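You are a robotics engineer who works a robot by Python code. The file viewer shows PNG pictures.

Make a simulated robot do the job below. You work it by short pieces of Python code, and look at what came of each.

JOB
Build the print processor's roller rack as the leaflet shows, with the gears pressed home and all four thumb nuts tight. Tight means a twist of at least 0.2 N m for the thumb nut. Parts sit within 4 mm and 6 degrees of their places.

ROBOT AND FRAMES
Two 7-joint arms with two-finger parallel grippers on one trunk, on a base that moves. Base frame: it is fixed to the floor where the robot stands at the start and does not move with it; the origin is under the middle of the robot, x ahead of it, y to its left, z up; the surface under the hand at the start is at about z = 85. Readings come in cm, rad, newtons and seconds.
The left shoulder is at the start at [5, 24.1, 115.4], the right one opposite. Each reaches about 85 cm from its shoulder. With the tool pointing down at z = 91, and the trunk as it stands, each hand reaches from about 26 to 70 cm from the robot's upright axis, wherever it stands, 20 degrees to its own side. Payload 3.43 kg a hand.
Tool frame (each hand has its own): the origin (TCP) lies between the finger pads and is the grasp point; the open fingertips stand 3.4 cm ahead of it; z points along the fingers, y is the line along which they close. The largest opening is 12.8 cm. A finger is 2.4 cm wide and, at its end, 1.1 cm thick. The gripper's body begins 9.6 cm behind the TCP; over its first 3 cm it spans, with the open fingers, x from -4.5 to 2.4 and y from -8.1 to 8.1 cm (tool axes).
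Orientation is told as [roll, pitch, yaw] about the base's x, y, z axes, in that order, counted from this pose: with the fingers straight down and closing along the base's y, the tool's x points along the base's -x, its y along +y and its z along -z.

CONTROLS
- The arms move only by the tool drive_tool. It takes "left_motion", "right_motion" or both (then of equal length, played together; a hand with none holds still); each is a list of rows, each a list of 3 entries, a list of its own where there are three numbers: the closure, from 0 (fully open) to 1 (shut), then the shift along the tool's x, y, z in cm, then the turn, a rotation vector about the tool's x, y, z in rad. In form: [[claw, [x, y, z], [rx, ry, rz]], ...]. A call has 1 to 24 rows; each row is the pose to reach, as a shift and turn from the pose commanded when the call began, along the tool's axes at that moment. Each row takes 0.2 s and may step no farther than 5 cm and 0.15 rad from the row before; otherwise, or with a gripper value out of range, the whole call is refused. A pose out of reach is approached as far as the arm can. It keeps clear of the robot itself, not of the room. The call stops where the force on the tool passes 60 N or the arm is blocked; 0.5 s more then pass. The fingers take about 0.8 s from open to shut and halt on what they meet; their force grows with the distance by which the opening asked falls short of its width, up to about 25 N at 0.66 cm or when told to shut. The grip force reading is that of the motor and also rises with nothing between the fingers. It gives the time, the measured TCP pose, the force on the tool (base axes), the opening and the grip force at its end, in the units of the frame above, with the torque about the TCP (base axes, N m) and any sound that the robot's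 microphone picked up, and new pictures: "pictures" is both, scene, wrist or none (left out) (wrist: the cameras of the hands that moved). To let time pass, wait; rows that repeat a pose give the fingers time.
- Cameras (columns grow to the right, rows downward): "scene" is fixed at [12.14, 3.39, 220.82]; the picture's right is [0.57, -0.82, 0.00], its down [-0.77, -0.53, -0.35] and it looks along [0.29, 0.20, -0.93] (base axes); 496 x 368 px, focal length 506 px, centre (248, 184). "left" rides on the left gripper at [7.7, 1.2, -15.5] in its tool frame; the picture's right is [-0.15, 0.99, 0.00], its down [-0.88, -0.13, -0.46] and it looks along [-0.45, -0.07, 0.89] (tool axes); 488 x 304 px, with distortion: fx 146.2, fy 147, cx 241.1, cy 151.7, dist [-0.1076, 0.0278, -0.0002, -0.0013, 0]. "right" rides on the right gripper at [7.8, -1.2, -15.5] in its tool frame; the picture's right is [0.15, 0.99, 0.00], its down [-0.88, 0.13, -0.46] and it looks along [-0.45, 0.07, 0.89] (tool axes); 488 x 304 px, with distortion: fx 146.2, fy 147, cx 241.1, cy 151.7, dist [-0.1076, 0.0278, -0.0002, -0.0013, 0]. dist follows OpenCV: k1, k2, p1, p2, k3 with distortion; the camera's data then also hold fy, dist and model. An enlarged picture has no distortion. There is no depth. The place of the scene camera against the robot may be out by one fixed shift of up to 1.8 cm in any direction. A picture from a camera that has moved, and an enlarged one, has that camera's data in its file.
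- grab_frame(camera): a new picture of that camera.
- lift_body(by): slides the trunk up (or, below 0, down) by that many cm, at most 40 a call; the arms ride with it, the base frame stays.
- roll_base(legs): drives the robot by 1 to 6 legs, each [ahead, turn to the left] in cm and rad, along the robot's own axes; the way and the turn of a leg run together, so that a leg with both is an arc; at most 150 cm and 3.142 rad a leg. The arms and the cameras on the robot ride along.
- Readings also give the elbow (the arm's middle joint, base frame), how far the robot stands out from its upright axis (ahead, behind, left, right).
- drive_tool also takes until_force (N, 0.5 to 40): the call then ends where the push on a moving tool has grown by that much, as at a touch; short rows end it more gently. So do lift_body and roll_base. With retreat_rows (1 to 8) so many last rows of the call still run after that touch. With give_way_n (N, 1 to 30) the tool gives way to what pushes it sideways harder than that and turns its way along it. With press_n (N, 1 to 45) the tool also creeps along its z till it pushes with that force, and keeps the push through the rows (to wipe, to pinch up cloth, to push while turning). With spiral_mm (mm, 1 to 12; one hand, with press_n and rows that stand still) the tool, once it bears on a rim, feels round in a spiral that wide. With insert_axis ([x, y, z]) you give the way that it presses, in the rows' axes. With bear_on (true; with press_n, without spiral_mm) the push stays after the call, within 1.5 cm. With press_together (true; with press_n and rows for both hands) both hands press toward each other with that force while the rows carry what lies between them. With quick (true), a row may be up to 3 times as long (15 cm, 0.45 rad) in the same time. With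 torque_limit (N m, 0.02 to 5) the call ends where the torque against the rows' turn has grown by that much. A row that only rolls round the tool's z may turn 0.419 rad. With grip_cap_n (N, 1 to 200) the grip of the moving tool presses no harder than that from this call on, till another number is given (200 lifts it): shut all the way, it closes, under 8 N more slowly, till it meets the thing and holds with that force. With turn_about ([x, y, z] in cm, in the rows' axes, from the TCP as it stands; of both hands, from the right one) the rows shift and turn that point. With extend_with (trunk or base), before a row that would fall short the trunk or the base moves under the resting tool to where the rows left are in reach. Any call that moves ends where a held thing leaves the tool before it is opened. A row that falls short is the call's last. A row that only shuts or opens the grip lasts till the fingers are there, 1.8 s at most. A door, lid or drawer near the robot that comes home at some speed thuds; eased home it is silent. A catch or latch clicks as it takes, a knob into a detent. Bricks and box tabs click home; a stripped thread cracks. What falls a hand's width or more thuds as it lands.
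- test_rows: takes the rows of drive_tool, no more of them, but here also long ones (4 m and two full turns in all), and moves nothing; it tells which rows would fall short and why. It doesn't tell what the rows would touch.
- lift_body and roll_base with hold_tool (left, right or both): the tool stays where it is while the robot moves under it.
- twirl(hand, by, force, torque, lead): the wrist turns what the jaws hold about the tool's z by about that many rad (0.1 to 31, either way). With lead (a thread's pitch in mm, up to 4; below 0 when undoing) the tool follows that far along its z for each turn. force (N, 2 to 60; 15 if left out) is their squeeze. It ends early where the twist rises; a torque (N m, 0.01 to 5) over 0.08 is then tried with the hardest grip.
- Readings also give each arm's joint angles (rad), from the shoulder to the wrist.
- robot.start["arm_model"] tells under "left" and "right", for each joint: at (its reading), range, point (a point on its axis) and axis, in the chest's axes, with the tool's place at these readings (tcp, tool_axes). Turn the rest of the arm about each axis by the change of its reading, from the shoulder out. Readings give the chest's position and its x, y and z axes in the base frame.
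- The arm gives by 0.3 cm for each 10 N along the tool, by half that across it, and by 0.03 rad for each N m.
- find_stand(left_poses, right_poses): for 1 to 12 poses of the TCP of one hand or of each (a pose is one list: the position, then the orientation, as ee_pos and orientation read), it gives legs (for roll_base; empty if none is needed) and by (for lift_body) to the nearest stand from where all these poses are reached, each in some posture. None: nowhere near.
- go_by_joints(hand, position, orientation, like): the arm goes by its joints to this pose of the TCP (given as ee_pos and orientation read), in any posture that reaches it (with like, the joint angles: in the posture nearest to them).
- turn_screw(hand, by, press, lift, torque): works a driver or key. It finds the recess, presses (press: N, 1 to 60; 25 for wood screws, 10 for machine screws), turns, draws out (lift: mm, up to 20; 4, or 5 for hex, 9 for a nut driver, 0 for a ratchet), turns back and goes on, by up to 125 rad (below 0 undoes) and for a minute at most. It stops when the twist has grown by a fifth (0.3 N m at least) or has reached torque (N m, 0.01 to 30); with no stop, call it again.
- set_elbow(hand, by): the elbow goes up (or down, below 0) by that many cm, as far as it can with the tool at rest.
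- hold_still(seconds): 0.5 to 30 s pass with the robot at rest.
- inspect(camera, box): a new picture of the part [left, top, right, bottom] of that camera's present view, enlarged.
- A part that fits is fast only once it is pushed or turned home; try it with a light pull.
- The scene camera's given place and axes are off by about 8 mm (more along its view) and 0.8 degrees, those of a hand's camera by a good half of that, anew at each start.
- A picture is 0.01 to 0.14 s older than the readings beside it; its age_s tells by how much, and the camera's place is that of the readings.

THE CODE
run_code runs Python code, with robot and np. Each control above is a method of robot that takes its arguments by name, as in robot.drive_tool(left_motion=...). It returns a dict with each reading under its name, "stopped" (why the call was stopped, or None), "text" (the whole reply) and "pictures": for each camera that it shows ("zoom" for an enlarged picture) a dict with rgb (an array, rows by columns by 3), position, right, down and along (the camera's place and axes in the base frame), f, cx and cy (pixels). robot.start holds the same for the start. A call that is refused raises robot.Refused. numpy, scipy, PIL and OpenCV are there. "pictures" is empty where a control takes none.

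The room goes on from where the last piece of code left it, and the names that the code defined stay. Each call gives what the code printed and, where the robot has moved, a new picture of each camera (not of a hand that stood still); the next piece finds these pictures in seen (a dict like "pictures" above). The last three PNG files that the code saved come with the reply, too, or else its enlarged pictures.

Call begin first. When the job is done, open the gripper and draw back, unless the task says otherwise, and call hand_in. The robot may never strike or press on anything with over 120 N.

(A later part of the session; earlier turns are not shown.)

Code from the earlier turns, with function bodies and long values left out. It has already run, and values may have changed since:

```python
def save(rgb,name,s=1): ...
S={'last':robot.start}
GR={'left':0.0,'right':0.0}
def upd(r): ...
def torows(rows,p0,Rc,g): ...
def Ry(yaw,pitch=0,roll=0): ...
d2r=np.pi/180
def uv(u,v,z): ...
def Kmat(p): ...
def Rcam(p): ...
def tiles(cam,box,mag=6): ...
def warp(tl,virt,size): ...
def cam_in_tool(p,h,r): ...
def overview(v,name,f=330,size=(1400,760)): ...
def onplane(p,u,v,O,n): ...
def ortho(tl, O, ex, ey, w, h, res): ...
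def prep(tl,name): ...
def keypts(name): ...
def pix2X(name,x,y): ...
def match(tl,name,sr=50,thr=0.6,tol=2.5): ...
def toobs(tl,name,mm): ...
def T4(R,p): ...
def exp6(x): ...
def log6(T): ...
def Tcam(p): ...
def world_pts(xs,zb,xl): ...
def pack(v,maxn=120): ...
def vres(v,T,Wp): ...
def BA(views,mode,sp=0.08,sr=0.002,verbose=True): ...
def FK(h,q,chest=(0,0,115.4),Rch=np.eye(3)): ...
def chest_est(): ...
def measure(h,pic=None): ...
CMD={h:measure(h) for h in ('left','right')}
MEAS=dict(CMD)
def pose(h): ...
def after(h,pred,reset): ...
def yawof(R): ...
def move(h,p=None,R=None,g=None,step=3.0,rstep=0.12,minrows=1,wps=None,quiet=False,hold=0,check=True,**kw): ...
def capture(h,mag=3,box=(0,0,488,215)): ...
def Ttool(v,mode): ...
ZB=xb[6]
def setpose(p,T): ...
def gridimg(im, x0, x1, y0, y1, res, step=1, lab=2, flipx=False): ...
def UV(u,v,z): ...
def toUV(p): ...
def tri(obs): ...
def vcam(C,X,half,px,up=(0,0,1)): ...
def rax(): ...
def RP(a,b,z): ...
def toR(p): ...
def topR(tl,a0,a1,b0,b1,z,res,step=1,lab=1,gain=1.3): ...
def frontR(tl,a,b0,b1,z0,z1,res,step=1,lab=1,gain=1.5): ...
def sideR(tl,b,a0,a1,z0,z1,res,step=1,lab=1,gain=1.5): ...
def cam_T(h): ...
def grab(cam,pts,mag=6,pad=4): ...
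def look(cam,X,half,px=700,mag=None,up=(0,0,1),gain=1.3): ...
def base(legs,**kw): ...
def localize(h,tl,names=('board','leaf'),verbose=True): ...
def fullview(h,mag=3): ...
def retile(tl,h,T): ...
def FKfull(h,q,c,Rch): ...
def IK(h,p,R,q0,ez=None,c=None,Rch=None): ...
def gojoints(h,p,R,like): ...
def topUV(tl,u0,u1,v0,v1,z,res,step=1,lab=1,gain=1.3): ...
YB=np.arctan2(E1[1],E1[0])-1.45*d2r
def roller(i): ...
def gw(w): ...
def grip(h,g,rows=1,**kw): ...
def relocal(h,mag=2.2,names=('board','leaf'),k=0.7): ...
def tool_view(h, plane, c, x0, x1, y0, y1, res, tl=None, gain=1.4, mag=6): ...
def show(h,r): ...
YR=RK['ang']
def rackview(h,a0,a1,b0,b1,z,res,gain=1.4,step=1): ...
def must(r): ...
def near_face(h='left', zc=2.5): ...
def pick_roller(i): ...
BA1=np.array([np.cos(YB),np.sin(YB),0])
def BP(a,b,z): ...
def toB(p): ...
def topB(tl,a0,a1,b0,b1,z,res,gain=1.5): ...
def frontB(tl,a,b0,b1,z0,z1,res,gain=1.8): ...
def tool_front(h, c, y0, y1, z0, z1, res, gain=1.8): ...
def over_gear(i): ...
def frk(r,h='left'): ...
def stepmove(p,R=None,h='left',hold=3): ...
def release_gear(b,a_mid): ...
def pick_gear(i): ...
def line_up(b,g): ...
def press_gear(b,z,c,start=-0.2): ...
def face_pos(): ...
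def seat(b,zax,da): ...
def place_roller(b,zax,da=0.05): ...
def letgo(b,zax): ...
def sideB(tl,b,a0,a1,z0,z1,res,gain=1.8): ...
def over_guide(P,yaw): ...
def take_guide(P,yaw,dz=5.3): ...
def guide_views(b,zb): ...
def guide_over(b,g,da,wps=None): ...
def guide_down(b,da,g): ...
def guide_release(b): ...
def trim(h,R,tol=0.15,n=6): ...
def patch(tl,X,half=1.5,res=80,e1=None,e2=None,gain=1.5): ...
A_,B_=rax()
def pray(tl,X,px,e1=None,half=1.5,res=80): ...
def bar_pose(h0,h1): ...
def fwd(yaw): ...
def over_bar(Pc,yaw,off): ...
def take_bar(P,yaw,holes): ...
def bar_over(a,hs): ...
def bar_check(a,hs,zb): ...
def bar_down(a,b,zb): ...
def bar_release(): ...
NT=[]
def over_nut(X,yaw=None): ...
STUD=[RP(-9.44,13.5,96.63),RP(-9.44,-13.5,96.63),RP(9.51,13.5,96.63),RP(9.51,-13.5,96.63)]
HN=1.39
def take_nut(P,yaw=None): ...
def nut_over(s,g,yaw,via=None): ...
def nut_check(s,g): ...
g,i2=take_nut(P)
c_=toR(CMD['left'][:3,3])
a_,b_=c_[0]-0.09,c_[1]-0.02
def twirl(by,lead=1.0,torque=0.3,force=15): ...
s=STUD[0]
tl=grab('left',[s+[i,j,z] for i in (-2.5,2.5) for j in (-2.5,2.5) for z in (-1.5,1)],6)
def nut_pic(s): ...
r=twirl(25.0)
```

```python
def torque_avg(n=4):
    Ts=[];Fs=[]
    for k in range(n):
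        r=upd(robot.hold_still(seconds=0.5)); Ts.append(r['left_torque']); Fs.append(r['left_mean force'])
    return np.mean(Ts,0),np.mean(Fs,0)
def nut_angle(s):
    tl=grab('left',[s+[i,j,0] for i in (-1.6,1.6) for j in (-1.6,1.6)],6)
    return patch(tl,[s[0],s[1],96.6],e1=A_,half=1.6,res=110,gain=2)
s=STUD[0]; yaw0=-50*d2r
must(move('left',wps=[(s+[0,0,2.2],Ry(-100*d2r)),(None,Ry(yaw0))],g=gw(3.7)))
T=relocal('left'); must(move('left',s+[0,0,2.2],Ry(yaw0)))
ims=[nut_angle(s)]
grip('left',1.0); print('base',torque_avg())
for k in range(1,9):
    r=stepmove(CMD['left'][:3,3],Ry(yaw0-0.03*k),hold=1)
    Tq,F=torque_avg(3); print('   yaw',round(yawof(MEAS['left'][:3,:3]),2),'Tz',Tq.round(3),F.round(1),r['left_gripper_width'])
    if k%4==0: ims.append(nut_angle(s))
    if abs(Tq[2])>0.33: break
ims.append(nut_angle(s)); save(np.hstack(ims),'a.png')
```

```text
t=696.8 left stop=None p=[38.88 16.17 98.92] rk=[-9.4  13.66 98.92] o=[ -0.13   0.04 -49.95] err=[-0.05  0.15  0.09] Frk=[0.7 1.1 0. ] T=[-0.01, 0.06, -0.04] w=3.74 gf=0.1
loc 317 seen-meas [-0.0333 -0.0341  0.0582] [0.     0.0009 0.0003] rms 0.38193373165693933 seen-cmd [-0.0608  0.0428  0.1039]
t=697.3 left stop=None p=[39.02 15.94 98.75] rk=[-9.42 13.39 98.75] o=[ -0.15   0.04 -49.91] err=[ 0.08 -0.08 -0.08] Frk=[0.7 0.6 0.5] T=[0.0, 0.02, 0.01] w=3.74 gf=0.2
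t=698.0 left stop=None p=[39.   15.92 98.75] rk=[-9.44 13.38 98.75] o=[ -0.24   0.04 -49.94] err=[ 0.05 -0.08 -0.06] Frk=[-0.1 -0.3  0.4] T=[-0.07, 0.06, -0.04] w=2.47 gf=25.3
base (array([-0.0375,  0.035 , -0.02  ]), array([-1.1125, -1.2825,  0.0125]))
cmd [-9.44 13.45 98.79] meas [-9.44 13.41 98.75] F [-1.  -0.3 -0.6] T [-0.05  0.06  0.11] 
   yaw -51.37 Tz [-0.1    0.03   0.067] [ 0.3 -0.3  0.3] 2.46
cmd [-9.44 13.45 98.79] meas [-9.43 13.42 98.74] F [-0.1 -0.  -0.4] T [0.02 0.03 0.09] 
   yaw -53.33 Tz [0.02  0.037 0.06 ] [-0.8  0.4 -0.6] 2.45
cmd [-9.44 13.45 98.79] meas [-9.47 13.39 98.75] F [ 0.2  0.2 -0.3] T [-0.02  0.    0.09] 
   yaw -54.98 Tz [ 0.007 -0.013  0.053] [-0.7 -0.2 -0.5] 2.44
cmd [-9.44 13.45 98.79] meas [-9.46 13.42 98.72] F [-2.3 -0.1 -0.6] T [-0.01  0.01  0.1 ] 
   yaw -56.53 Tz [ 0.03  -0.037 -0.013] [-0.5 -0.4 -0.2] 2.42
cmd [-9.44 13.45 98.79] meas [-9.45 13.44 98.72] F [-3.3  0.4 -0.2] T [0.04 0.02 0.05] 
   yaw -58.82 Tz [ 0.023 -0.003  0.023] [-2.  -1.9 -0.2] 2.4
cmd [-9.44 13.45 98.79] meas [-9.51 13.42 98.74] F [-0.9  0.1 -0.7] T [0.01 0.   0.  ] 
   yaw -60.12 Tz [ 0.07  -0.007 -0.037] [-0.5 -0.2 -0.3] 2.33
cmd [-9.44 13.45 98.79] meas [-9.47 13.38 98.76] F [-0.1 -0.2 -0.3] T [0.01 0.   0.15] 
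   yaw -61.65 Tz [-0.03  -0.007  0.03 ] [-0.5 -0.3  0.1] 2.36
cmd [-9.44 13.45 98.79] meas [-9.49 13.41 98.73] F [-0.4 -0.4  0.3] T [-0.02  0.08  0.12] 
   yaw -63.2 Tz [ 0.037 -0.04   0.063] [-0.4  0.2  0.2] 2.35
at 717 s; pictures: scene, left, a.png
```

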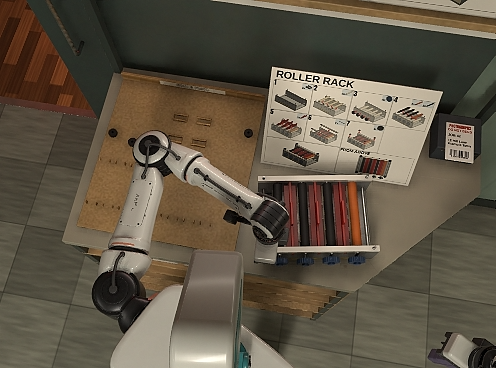

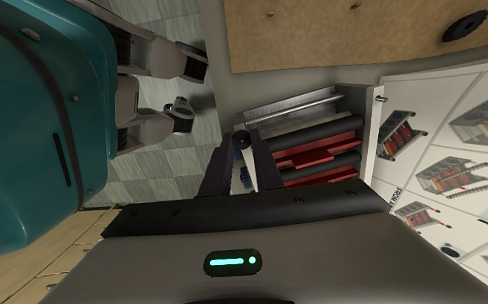

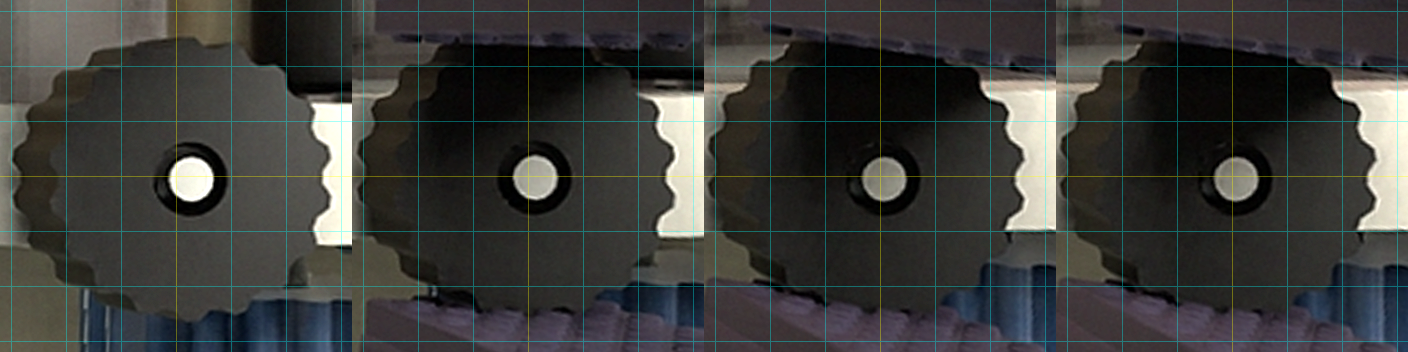

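```python
yaw=yaw0-0.24; ims=[nut_angle(s)]
for k in range(1,13):
    yaw-=0.06
    r=stepmove(CMD['left'][:3,3],Ry(yaw),hold=1)
    print('   yaw',round(yawof(MEAS['left'][:3,:3]),2),r['left_gripper_width'],r['left_gripper_force'])
    ims.append(nut_angle(s))
    if abs(r['left_torque'][2])>0.36: break
while len(ims)%4: ims.append(ims[0]*0)
save(np.vstack([np.hstack(ims[i:i+4]) for i in range(0,len(ims),4)]),'a.png')
```

```text
cmd [-9.44 13.45 98.79] meas [-9.49 13.38 98.78] F [-0.7  0.2  0.8] T [ 0.02 -0.06  0.08] 
   yaw -66.98 2.35 24.5
cmd [-9.44 13.45 98.79] meas [-9.51 13.34 98.81] F [-0.7  0.9  0.5] T [-0.    0.05  0.27] 
   yaw -70.08 2.35 25.0
cmd [-9.44 13.45 98.79] meas [-9.48 13.37 98.73] F [-3.   0.5  2.7] T [0.02 0.06 0.18] 
   yaw -73.27 2.35 24.7
cmd [-9.44 13.45 98.79] meas [-9.5  13.38 98.74] F [-3.3 -0.6 -0.3] T [-0.03 -0.02  0.25] 
   yaw -77.0 2.35 25.1
cmd [-9.44 13.45 98.79] meas [-9.49 13.38 98.73] F [-3.5 -0.1 -0.1] T [-0.08 -0.02  0.19] 
   yaw -80.22 2.35 24.8
cmd [-9.44 13.45 98.79] meas [-9.51 13.38 98.74] F [-2.9 -1.1 -0.4] T [ 0.04 -0.01  0.26] 
   yaw -83.76 2.35 25.4
cmd [-9.44 13.45 98.79] meas [-9.53 13.41 98.76] F [-5.6 -0.2  0.1] T [-0.03  0.08  0.2 ] 
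   yaw -87.36 2.35 25.0
cmd [-9.44 13.45 98.79] meas [-9.48 13.36 98.7 ] F [-5.1 -0.6  0.4] T [-0.05 -0.02  0.21] 
   yaw -90.49 2.35 25.3
cmd [-9.44 13.45 98.79] meas [-9.52 13.39 98.75] F [-5.5 -3.3 -0.4] T [0.06 0.21 0.33] 
   yaw -93.99 2.35 24.8
cmd [-9.44 13.45 98.79] meas [-9.47 13.4  98.77] F [-5.2 -2.6  0. ] T [0.03 0.25 0.36] 
   yaw -97.68 2.35 24.8
cmd [-9.44 13.45 98.79] meas [-9.49 13.4  98.73] F [-4.6 -0.9 -0.2] T [-0.08  0.25  0.32] 
   yaw -101.12 2.35 24.5
cmd [-9.44 13.45 98.79] meas [-9.5  13.39 98.72] F [-3.2 -1.6 -0.3] T [-0.   -0.02  0.25] 
   yaw -104.61 2.35 25.3
at 724 s; pictures: scene, left, a.png
```

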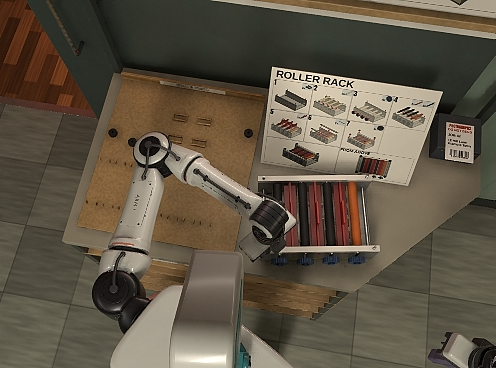

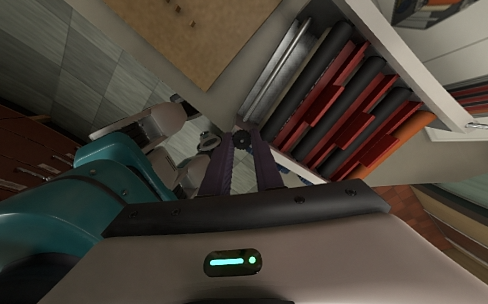

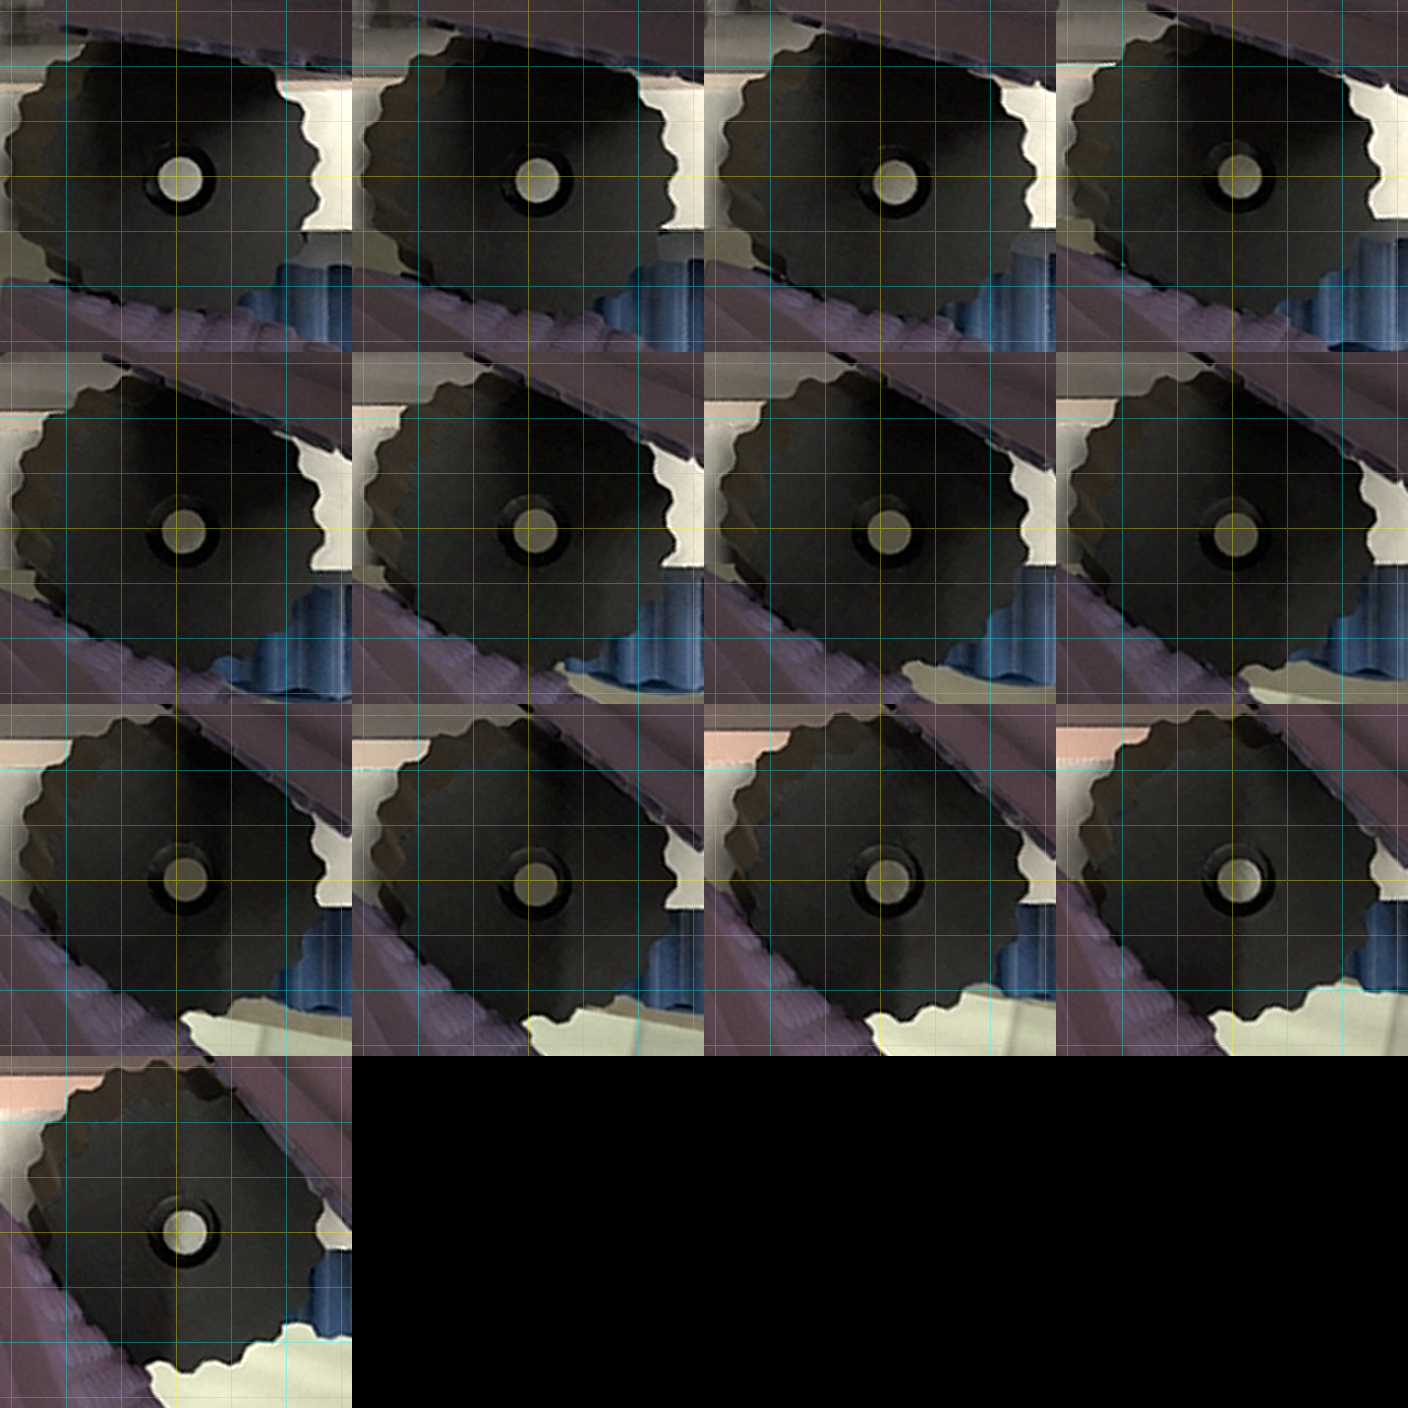

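```python
def tighten(yaw,goal=0.33,nmax=25,dy=0.06):
    Tz=[]
    for k in range(nmax):
        yaw-=dy
        F=np.array(S['last'].get('left_mean force',S['last']['left_wrist_force'])); p=CMD['left'][:3,3].copy()
        p[:2]+=np.clip(F[:2],-4,4)*0.008*(np.linalg.norm(F[:2])>1.5)
        r=upd(robot.drive_tool(left_motion=torows([(p,Ry(yaw))]*2,*pose('left'),GR['left']))); CMD['left']=T4(Ry(yaw),p)
        Tz.append(r['left_torque'][2])
        ex=[l for l in r['text'].split('\n') if 'heard' in l]
        print(f"{yaw/d2r:.0f}: T={Tz[-1]:.2f} w={r['left_gripper_width']} F={np.round(r['left_wrist_force'],0)} {r['stopped'] or ''}{ex or ''}",end=' | ' if k%2==0 else '\n')
        if r['stopped'] or ex or Tz[-1]>0.5 or (len(Tz)>=3 and np.mean(Tz[-3:])>goal): break
    MEAS['left']=measure('left'); print('\nlast',np.round(Tz[-4:],2))
    return yaw,Tz
yaw,Tz=tighten(yaw,nmax=10)
save(nut_pic(s),'a.png')
```

```text
-108: T=0.32 w=2.35 F=[-2. -2. -0.]  | -112: T=0.32 w=2.35 F=[-1. -5. -0.] 
-115: T=0.29 w=2.35 F=[-3. -2. -0.]  | -119: T=0.28 w=2.35 F=[-2. -2.  0.] 
-122: T=0.34 w=2.35 F=[-2. -3.  0.]  | -126: T=0.34 w=2.36 F=[-2. -3.  0.] 
-129: T=0.43 w=2.36 F=[-3. -1.  1.]  | 
last [0.28 0.34 0.34 0.43]
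at 727 s; pictures: scene, left, a.png
```

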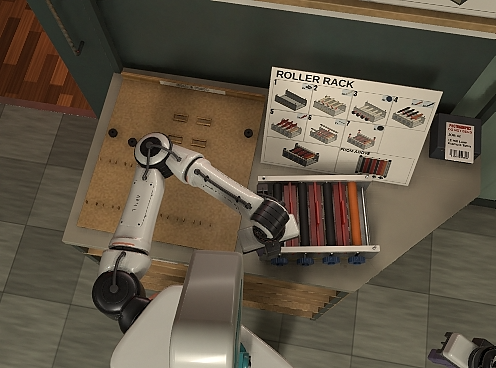

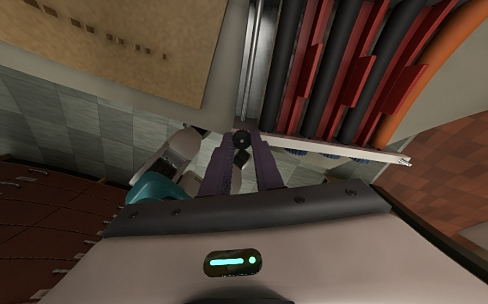

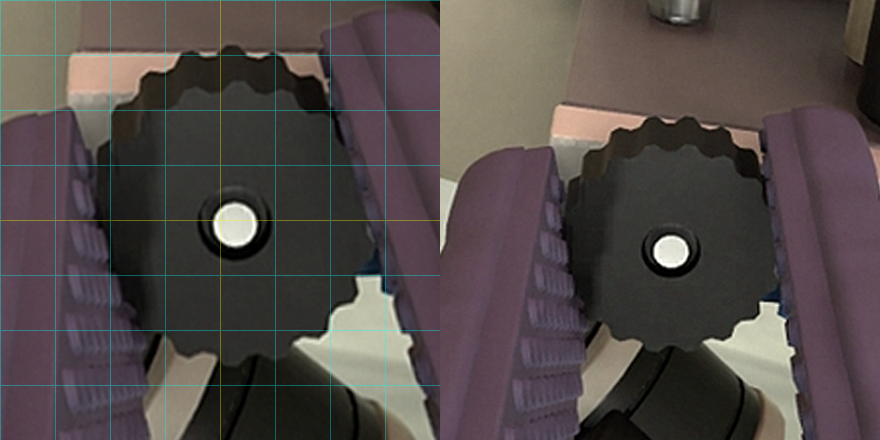

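```python
def nut_leave(yaw_end=None):
    p=CMD['left'][:3,3].copy(); y=yawof(CMD['left'][:3,:3])*d2r
    if y>100*d2r: y-=2*np.pi
    grip('left',gw(3.8))
    must(move('left',p+[0,0,6],step=1.5,quiet=True))
    ye=YB if yaw_end is None else yaw_end
    must(move('left',wps=[(None,Ry((y+ye)/2)),(None,Ry(ye))],quiet=True))
nut_leave()
P,i1=over_nut(NT[2]); save(i1,'a.png')
```

```text
t=727.9 left stop=None p=[39.01 15.94 98.67] rk=[-9.42 13.39 98.67] o=[  -0.02    0.26 -128.93] err=[ 0.05 -0.04 -0.13] Frk=[-1.6 -0.1 -0.3] T=[0.01, 0.01, 0.03] w=3.83 gf=0.0
loc 393 seen-meas [0.0399 0.0216 0.0794] [0.0001 0.0003 0.0001] rms 0.5145341423676826 seen-cmd [ 0.0336 -0.1279  0.0162]
t=740.1 left stop=None p=[45.29 66.1  92.04] rk=[24.62 50.77 92.04] o=[ 0.16  0.03 23.41] err=[ 0.06  0.06 -0.02] Frk=[ 0.6 -0.4 -0.7] T=[-0.01, 0.0, -0.03] w=3.62 gf=0.0
at 740 s; pictures: scene, left, a.png
```

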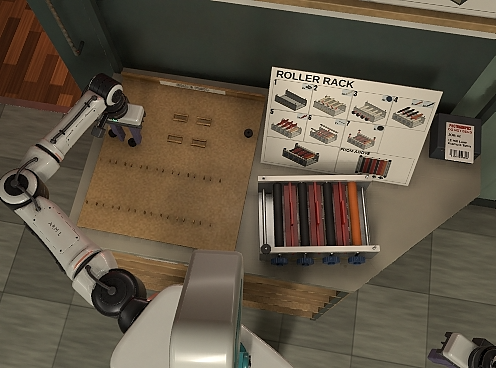

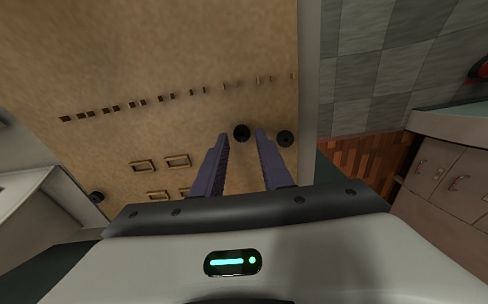

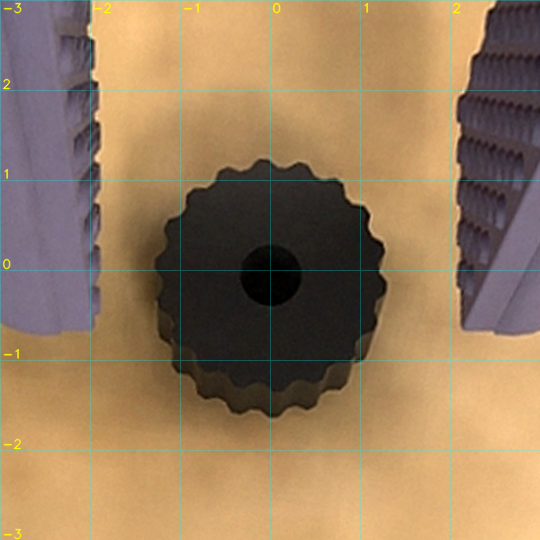

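```python
g,i2=take_nut(P); save(i2,'a.png')
s=STUD[2]
nut_over(s,g,YR); save(nut_check(s,g),'b.png')
```

```text
t=741.4 left stop=None p=[45.15 66.17 89.69] rk=[24.55 50.9  89.69] o=[-0.2  -0.03 23.84] err=[-0.07  0.12 -0.07] Frk=[ 0.   0.4 -0.1] T=[0.01, -0.01, 0.02] w=3.62 gf=0.1
t=742.1 left stop=None p=[45.15 66.17 89.68] rk=[24.55 50.9  89.68] o=[-0.2  -0.03 23.84] err=[-0.06  0.1  -0.06] Frk=[-0.2 -0.3  0. ] T=[0.0, 0.0, 0.0] w=2.44 gf=24.7
loc 318 seen-meas [ 0.0665 -0.0325  0.0823] [0.0011 0.     0.0024] rms 0.5787273878869832 seen-cmd [0.0247 0.0389 0.0363]
nut top in tool [ 0.0316 -0.0778  2.3143]
t=743.3 left stop=None p=[45.02 66.08 93.07] rk=[24.39 50.9  93.07] o=[-0.27 -0.05 23.79] err=[-0.21  0.03  0.01] Frk=[-0.2  1.5  0.1] T=[0.01, 0.0, -0.01] w=2.44 gf=25.0
loc 668 seen-meas [-0.0113  0.0051 -0.0032] [-0.001   0.0003  0.0012] rms 0.36679463282831654 seen-cmd [0.0155 0.2004 0.1062]
t=749.3 left stop=None p=[ 54.47  26.85 100.74] rk=[  9.5   13.4  100.74] o=[ 0.11 -0.04 35.04] err=[ 0.03 -0.1   0.06] Frk=[-0.3  0.1 -0.2] T=[-0.04, 0.01, 0.0] w=2.44 gf=25.0
loc 631 seen-meas [-0.0571  0.0093  0.0074] [-0.0003 -0.0009  0.0005] rms 0.36602021385688344 seen-cmd [-0.0366 -0.0683  0.0513]
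nut bottom - stud top (rack axes) [-0.0729 -0.0513  0.4159] cmd [  9.5323  13.4749 100.6989]
at 749 s; pictures: scene, left, a.png, b.png
```

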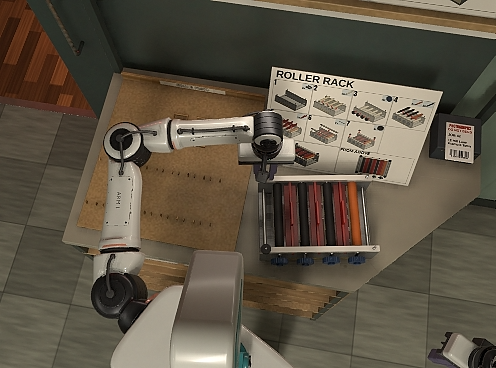

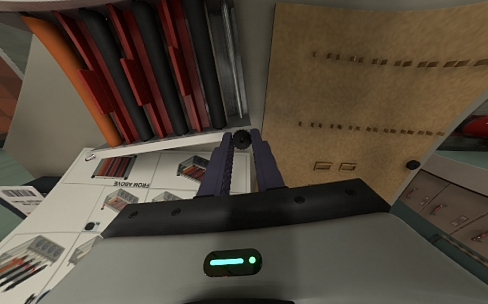

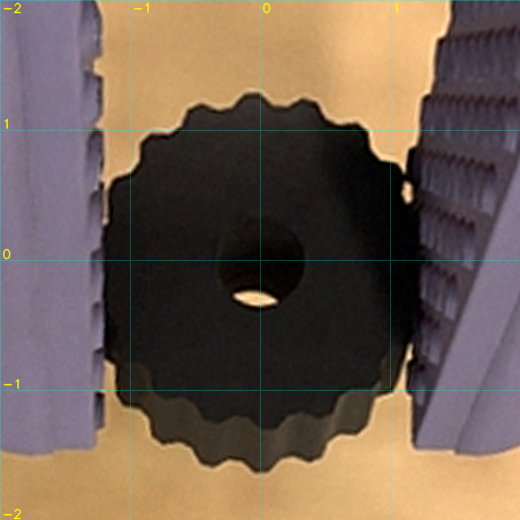

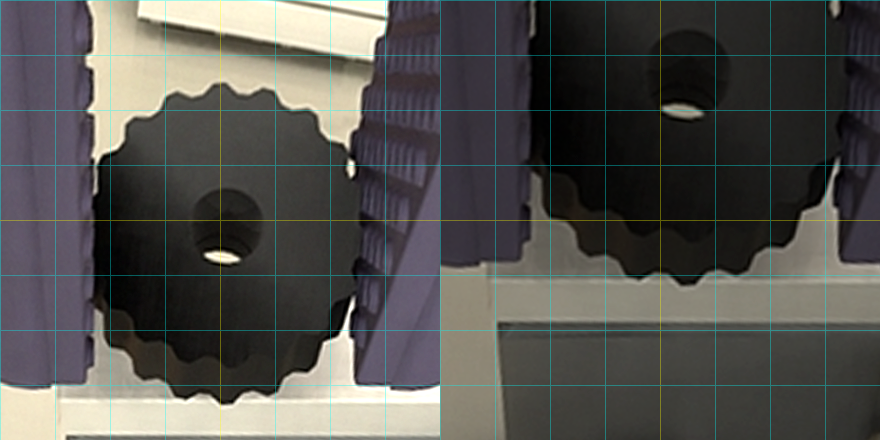

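```python
def nut_down(s,g,da,db):
    c_=toR(CMD['left'][:3,3]); a_,b_=c_[0]+da,c_[1]+db
    must(move('left',RP(a_,b_,c_[2]),quiet=True))
    zt=s[2]+g[2]+HN
    r=move('left',RP(a_,b_,zt-1.6),step=0.1,until_force=4)
    d=zt-MEAS['left'][2,3]; print('on the stud by',d)
    return d>0.85
ok=nut_down(s,g,0.04,0.06)
if ok:
    r=twirl(30.0)
    save(nut_pic(s),'a.png')
else: save(nut_check(s,g),'b.png')
```

```text
t=751.7 left stop=stopped in row 8 (left hand): the force on the tool changed by as much as was asked; the commanded pose now lies on the row's line, as far along as the tool got p=[ 54.43  26.84 100.2 ] rk=[  9.46  13.41 100.2 ] o=[ 0.22 -0.11 34.94] err=[-0.02 -0.17  1.47] Frk=[0.5 0.3 0.5] T=[0.01, 0.0, 0.0] w=2.44 gf=24.9
   >> stopped in row 8 (left hand): the force on the tool changed by as much as was asked; the commanded pose now lies on the row's line, as far along as the tool got
on the stud by 0.1314801116470221
loc 627 seen-meas [-0.0081  0.0759  0.0382] [ 0.0013  0.0009 -0.0012] rms 0.36291881748044325 seen-cmd [-0.0081  0.0759  0.0382]
nut bottom - stud top (rack axes) [-0.0439 -0.0128 -0.0933] cmd [  9.4567  13.4106 100.2028]
at 752 s; pictures: scene, left, b.png
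```

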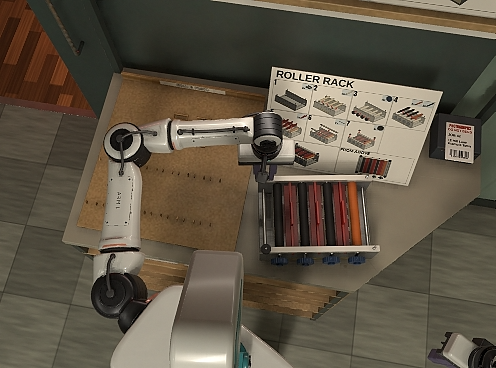

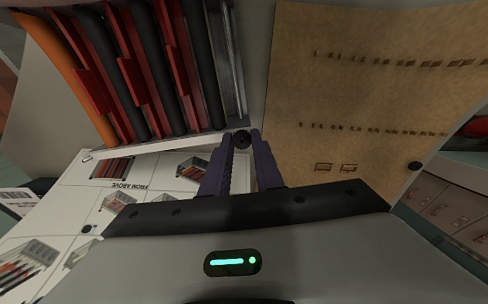

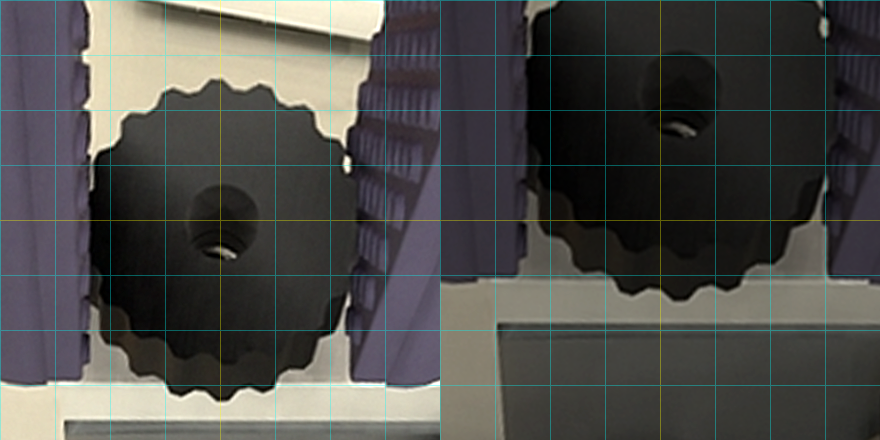

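```python
c_=toR(CMD['left'][:3,3])
stepmove(RP(c_[0]+0.05,c_[1]+0.06,c_[2]+0.15),Ry(YR))
for dz in np.arange(0.0,1.3,0.12):
    r=stepmove(RP(c_[0]+0.05,c_[1]+0.06,c_[2]-dz),Ry(YR),hold=2)
    if frk(r)[2]>5: break
save(nut_check(s,g),'b.png')
```

```text
cmd [  9.51  13.47 100.35] meas [  9.46  13.41 100.31] F [ 0.2  0.  -0.3] T [-0.04 -0.06  0.  ] 
cmd [  9.51  13.47 100.2 ] meas [  9.51  13.45 100.22] F [-0.1  0.3  0.6] T [-0.01  0.02  0.  ] 
cmd [  9.51  13.47 100.08] meas [  9.51  13.47 100.02] F [-0.3 -0.4  0.1] T [-0.    0.01  0.02] 
cmd [ 9.51 13.47 99.96] meas [ 9.55 13.53 99.85] F [ 0.6  0.  -0.2] T [-0.02 -0.02  0.  ] 
cmd [ 9.51 13.47 99.84] meas [ 9.57 13.54 99.8 ] F [-0.1 -0.4 -0. ] T [-0.02 -0.02  0.01] 
cmd [ 9.51 13.47 99.72] meas [ 9.58 13.55 99.68] F [ 0.6 -0.4 -0.2] T [ 0.02  0.01 -0.01] 
cmd [ 9.51 13.47 99.6 ] meas [ 9.52 13.51 99.47] F [ 0.2 -0.1  0.2] T [-0.01 -0.04  0.01] 
cmd [ 9.51 13.47 99.48] meas [ 9.52 13.5  99.39] F [ 0.6 -0.1 -0.2] T [-0.05 -0.    0.  ] 
cmd [ 9.51 13.47 99.36] meas [ 9.61 13.49 99.37] F [ 0.2 -1.  -0.2] T [ 0.   -0.03 -0.01] 
cmd [ 9.51 13.47 99.24] meas [ 9.6  13.48 99.36] F [ 0.1 -0.4  1.3] T [ 0.01 -0.01 -0.02] 
cmd [ 9.51 13.47 99.12] meas [ 9.6  13.49 99.36] F [ 0.3 -2.1  4.2] T [ 0.01 -0.04  0.02] 
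cmd [ 9.51 13.47 99.  ] meas [ 9.61 13.45 99.32] F [ 0.4 -0.6  7.4] T [-0.02 -0.02  0.02] 
loc 603 seen-meas [-0.1145  0.0043  0.0243] [0.0013 0.0015 0.0015] rms 0.3836471836244084 seen-cmd [-0.0161  0.0464  0.3416]
nut bottom - stud top (rack axes) [-0.0091  0.0183 -0.99  ] cmd [ 9.5067 13.4706 99.0028]
at 760 s; pictures: scene, left, b.png
```

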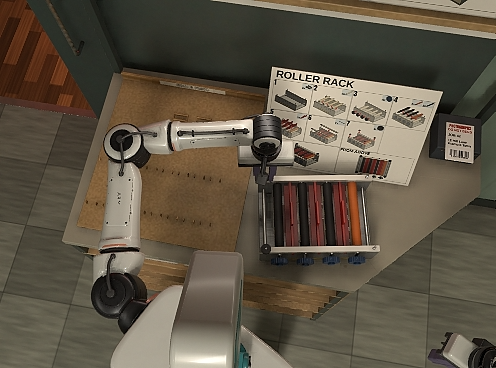

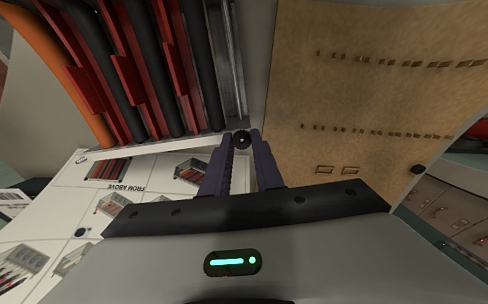

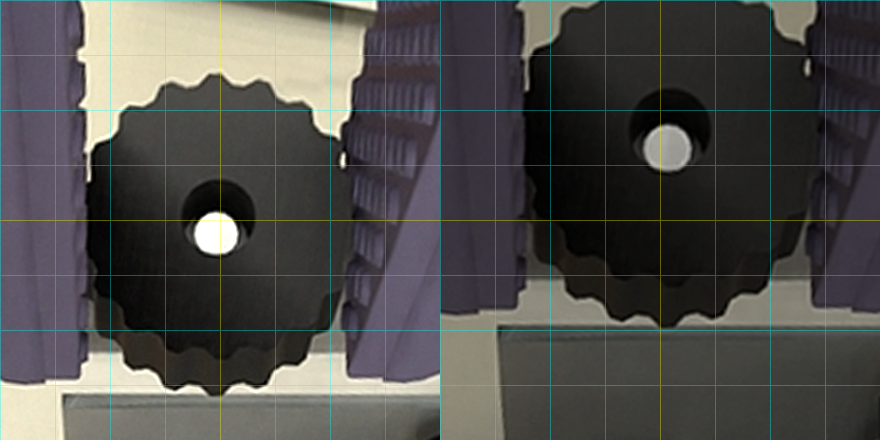

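```python
stepmove(RP(9.51,13.47,99.25),Ry(YR))
r=twirl(30.0)
save(nut_pic(s),'a.png')
```

```text
cmd [ 9.51 13.47 99.25] meas [ 9.54 13.42 99.32] F [-0.1 -0.1  2.4] T [-0.15 -0.    0.04] 
t=819.4 left stop=None p=[54.48 26.92 99.06] rk=[ 9.55 13.45 99.06] o=[  0.68  -0.18 155.04] err=[-0.02 -0.17  1.47] Frk=[ 0.2 -0.1 -0. ] T=[0.0, 0.03, 0.02] w=3.77 gf=0.2
   >> fingers rolled: 19.897
   >> strokes: 7
[1.318, 0.646, -1.042, 1.623, 1.389, -1.946, -2.639]
at 819 s; pictures: scene, left, a.png
```

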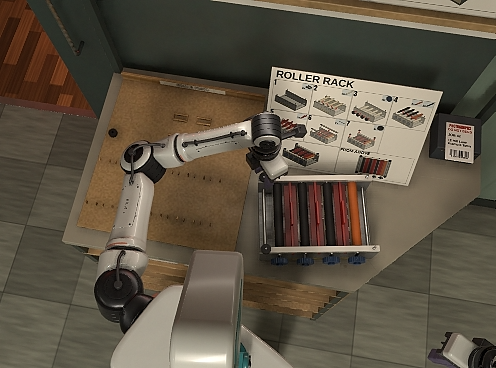

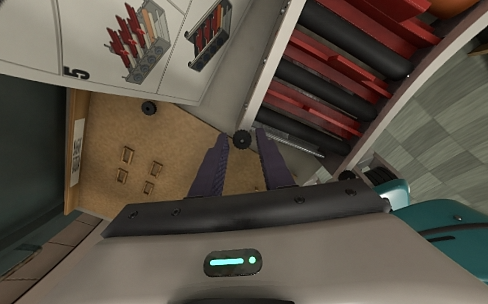

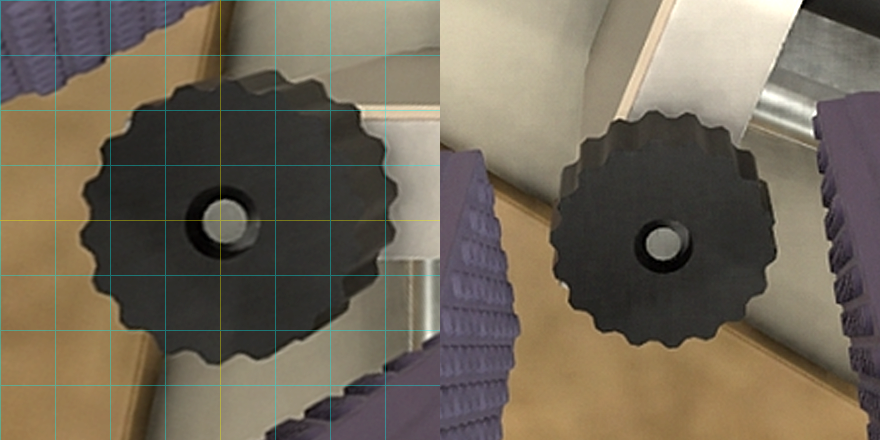

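```python
r=twirl(12.0)
save(nut_pic(s),'a.png')
```

```text
t=853.2 left stop=it turns too hard, or the strokes slip, at about 0.21 N m p=[54.52 26.87 99.03] rk=[ 9.56 13.39 99.03] o=[  -0.19   -0.59 -142.6 ] err=[-0.02 -0.17  1.47] Frk=[-0.   0.1  0. ] T=[0.0, -0.02, -0.02] w=3.77 gf=0.0
   >> fingers rolled: 4.992
   >> strokes: 4
[1.292, 0.63, -1.005, 1.62, 1.361, -1.974, -1.557]
at 853 s; pictures: scene, left, a.png
```

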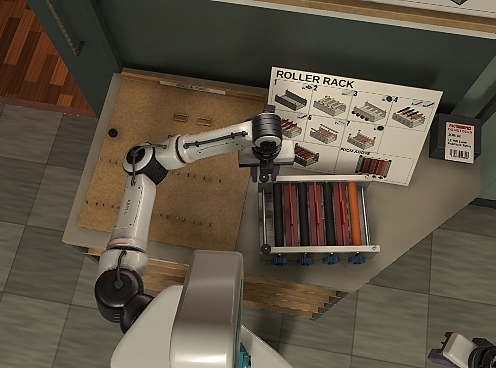

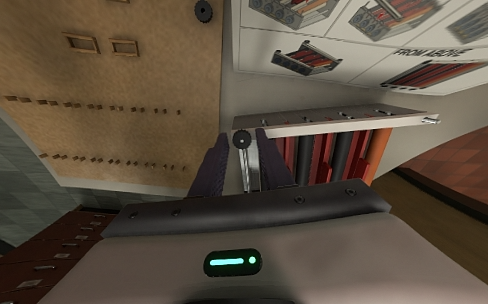

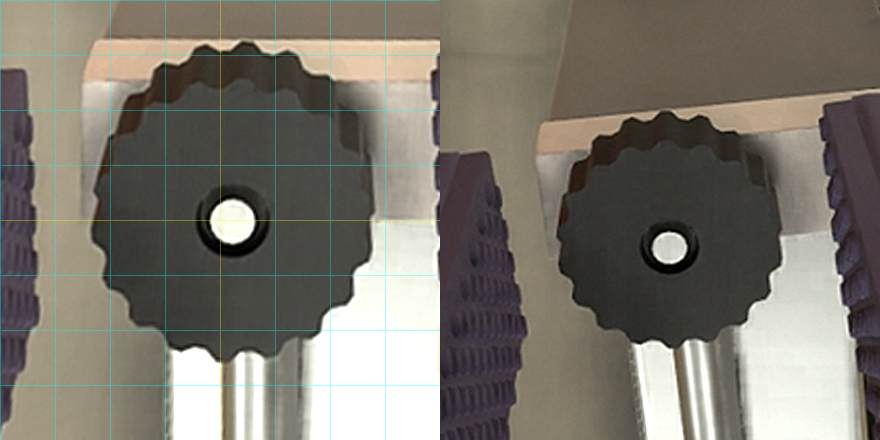

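```python
def finish(s,yaw0,nmax=32):
    y=yawof(CMD['left'][:3,:3])*d2r
    if y>100*d2r: y-=2*np.pi
    p=CMD['left'][:3,3].copy()
    must(move('left',wps=[(p,Ry((2*y+yaw0)/3)),(None,Ry((y+2*yaw0)/3)),(s+[0,0,2.25],Ry(yaw0))],g=gw(3.7),quiet=True))
    relocal('left'); must(move('left',s+[0,0,2.25],Ry(yaw0)))
    i0=nut_angle(s)
    grip('left',1.0)
    i1=nut_angle(s)
    yaw,Tz=tighten(yaw0,nmax=nmax)
    return yaw,Tz,np.hstack([i0,i1,nut_angle(s)])
yaw,Tz,im=finish(s,0.0); save(im,'a.png')
```

```text
loc 603 seen-meas [-0.0268  0.0279  0.0223] [ 0.0016 -0.0001  0.0023] rms 0.45054814514378705 seen-cmd [-0.0314  0.0635  0.0648]
t=858.4 left stop=None p=[54.46 26.99 98.82] rk=[ 9.57 13.52 98.82] o=[-0.02  0.31 -0.07] err=[ 0.04  0.05 -0.06] Frk=[-0.5 -0.3 -0.1] T=[0.02, 0.01, -0.01] w=3.77 gf=0.0
t=859.1 left stop=None p=[54.45 26.98 98.78] rk=[ 9.56 13.51 98.78] o=[-0.01  0.36 -0.1 ] err=[ 0.02  0.03 -0.08] Frk=[-0.2  0.1  0.2] T=[-0.05, -0.01, -0.03] w=2.32 gf=24.9
-3: T=0.20 w=2.36 F=[-1. -0. -0.]  | -7: T=0.19 w=2.35 F=[ 0. -1.  0.] 
-10: T=0.18 w=2.35 F=[ 0. -0. -0.]  | -14: T=0.18 w=2.35 F=[-0. -0.  0.] 
-17: T=0.25 w=2.35 F=[-1. -1.  0.]  | -21: T=0.23 w=2.35 F=[ 0.  1. -0.] 
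-24: T=0.19 w=2.35 F=[-0. -1.  2.]  | -28: T=0.24 w=2.35 F=[-0. -0.  0.] 
-31: T=0.18 w=2.35 F=[-0. -1. -0.]  | -34: T=0.25 w=2.35 F=[ 0. -0.  0.] 
-38: T=0.32 w=2.35 F=[ 1. -2. -0.]  | -41: T=0.32 w=2.35 F=[-0. -0. -0.] 
-45: T=0.29 w=2.35 F=[ 0. -2. -0.]  | -48: T=0.36 w=2.35 F=[-0. -1.  0.] 
-52: T=0.35 w=2.35 F=[-0. -1. -1.]  | 
last [0.32 0.29 0.36 0.35]
at 867 s; pictures: scene, left, a.png
```

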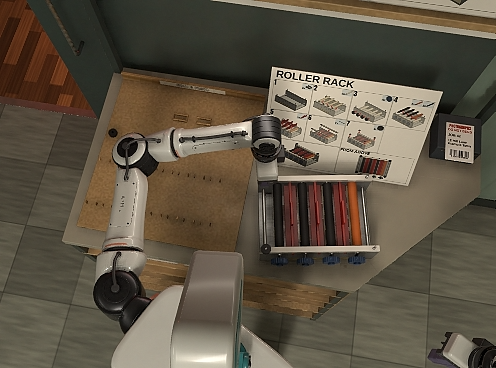

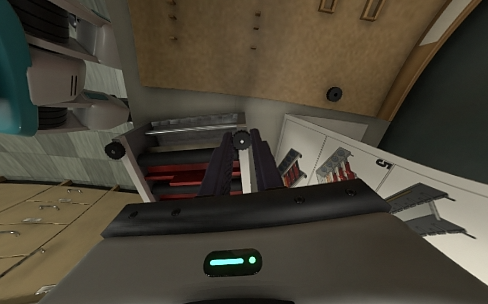

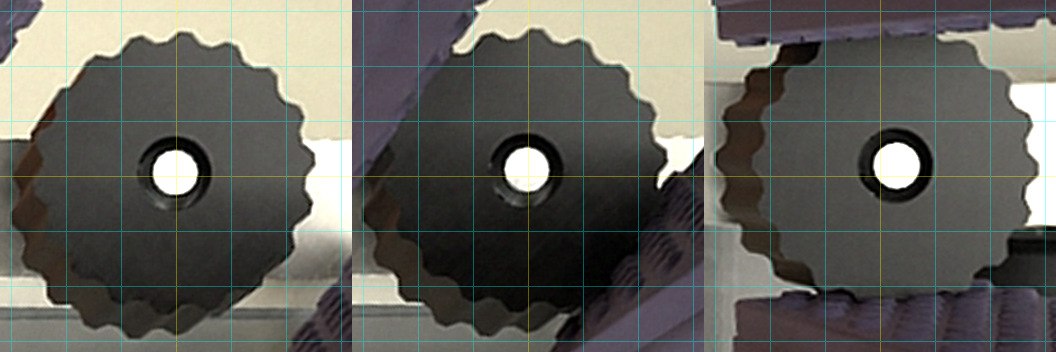

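```python
nut_leave()
Rg=Ry(YB,-35*d2r); zt=Rg[:,2]
tip=np.array([NT[1][0],NT[1][1],ZB+0.95])+0.65*BA1; Pg=tip-3.4*zt
must(move('left',wps=[(BP(62,14,103),Ry(YB,-15*d2r)),(Pg-9*zt,Rg)],g=gw(3.5)))
T=relocal('left')
must(move('left',Pg-3.0*zt,Rg,step=1.5,until_force=5))
T=relocal('left')
tl=grab('left',[NT[1]+[i,j,0] for i in (-3,3) for j in (-3,3)],6)
save(patch(tl,NT[1],half=3,res=80,gain=2),'a.png')
```

```text
t=867.9 left stop=None p=[54.51 26.92 98.91] rk=[ 9.57 13.43 98.91] o=[  0.07  -0.17 -51.79] err=[ 0.08 -0.04  0.07] Frk=[-0.3 -0.1  0.1] T=[-0.04, 0.02, -0.02] w=3.84 gf=0.1
t=874.0 left stop=None p=[60.39 37.62 97.16] rk=[20.54 18.78 97.16] o=[  0.19 -35.1   23.64] err=[-0.09  0.11 -0.01] Frk=[-0.4  0.   0.7] T=[-0.02, 0.02, -0.01] w=3.53 gf=0.0
loc 680 seen-meas [-0.0167 -0.0244  0.0614] [ 0.0011  0.0008 -0.0006] rms 0.3798962142830516 seen-cmd [-0.0836  0.0569  0.057 ]
t=876.8 left stop=None p=[63.84 38.68 92.17] rk=[23.98 17.66 92.17] o=[  0.06 -35.    23.69] err=[ 0.21 -0.2  -0.08] Frk=[-0.3 -1.  -0.1] T=[0.03, 0.01, -0.03] w=3.53 gf=0.0
loc 504 seen-meas [-0.0186  0.0577  0.1065] [ 0.     -0.0002  0.0007] rms 0.46606020705271467 seen-cmd [ 0.1365 -0.0919  0.0455]
at 877 s; pictures: scene, left, a.png
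```

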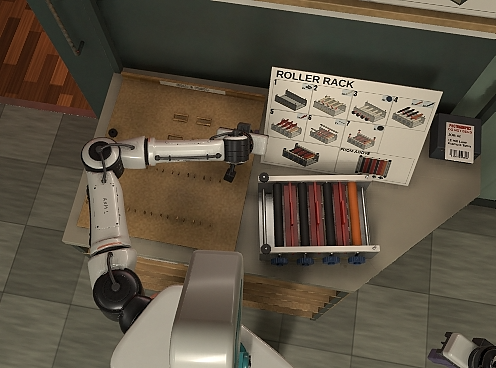

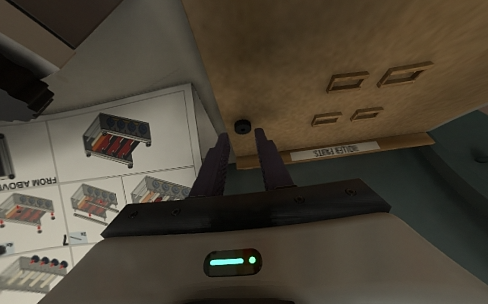

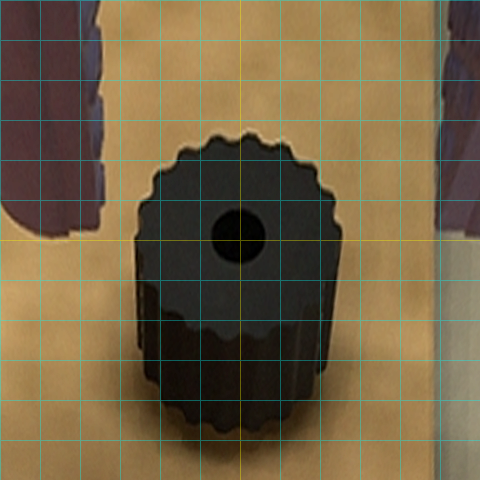

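```python
must(move('left',Pg,Rg,step=0.7,until_force=4))
r=grip('left',1.0)
if not 2.2<r['left_gripper_width']<2.7: raise RuntimeError('bad grip')
must(move('left',wps=[(Pg+[0,0,0.6]-0.2*BA1,None),(Pg+[0,0,3]-3*BA1,None)],step=1.0,until_force=6))
Xn=BP(66.5,17,ZB+HN); Pd=Pg+(Xn-NT[1])*[1,1,0]
must(move('left',wps=[(Pd+[0,0,3],None),(Pd+[0,0,0.7],None)],step=2.5))
r=move('left',Pd+[0,0,-0.5],step=0.12,until_force=4)
grip('left',gw(3.6))
must(move('left',Pd+[0,0,6],step=2))
P,i1=over_nut(Xn); save(i1,'a.png')
```

```text
t=878.4 left stop=None p=[65.15 39.56 89.72] rk=[25.56 17.62 89.72] o=[ -0.3  -34.98  23.58] err=[-0.06 -0.01 -0.08] Frk=[0.3 0.3 1.1] T=[-0.01, 0.0, 0.02] w=3.53 gf=0.1
t=879.1 left stop=None p=[65.16 39.56 89.73] rk=[25.56 17.62 89.73] o=[ -0.29 -34.97  23.58] err=[-0.04 -0.01 -0.05] Frk=[-0.3 -0.5 -0.1] T=[-0.03, 0.02, -0.01] w=2.39 gf=24.5
t=881.3 left stop=None p=[62.35 38.36 92.89] rk=[22.57 18.26 92.89] o=[ -0.26 -35.    23.58] err=[-0.11 -0.02  0.09] Frk=[-0.4  0.3 -0.1] T=[-0.01, 0.0, -0.01] w=2.39 gf=25.1
t=883.1 left stop=None p=[52.93 41.67 90.3 ] rk=[16.78 26.4  90.3 ] o=[ -0.18 -34.96  23.47] err=[-0.03  0.01 -0.2 ] Frk=[-0.3  0.3  0.2] T=[-0.02, -0.04, 0.02] w=2.39 gf=24.8
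t=885.6 left stop=stopped in row 10 (left hand): the force on the tool changed by as much as was asked; the commanded pose now lies on the row's line, as far along as the tool got p=[52.89 41.64 89.62] rk=[16.73 26.39 89.62] o=[ -0.15 -34.96  23.44] err=[-0.07 -0.02  0.32] Frk=[0.  0.  1.3] T=[-0.02, -0.04, -0.02] w=2.39 gf=25.5
   >> stopped in row 10 (left hand): the force on the tool changed by as much as was asked; the commanded pose now lies on the row's line, as far along as the tool got
t=886.3 left stop=None p=[52.89 41.65 89.61] rk=[16.74 26.4  89.61] o=[ -0.15 -34.96  23.46] err=[-0.    0.01 -0.01] Frk=[-0.1 -0.3  0.1] T=[-0.03, -0.02, 0.02] w=3.59 gf=0.0
t=887.5 left stop=None p=[52.86 41.75 95.76] rk=[16.77 26.5  95.76] o=[ -0.28 -34.86  23.5 ] err=[-0.1   0.09 -0.04] Frk=[-0.  -0.2  0. ] T=[0.02, 0.01, 0.01] w=3.59 gf=0.0
loc 497 seen-meas [-0.0448 -0.0134  0.0293] [-0.0001  0.0018  0.0011] rms 0.5071230847278047 seen-cmd [ 0.1077 -0.048   0.0285]
t=891.1 left stop=None p=[54.17 42.33 92.06] rk=[18.18 26.22 92.06] o=[-0.15  0.08 23.52] err=[ 0.02  0.15 -0.  ] Frk=[-0.1 -0.2  0. ] T=[-0.01, 0.03, -0.01] w=3.59 gf=0.0
at 891 s; pictures: scene, left, a.png
```

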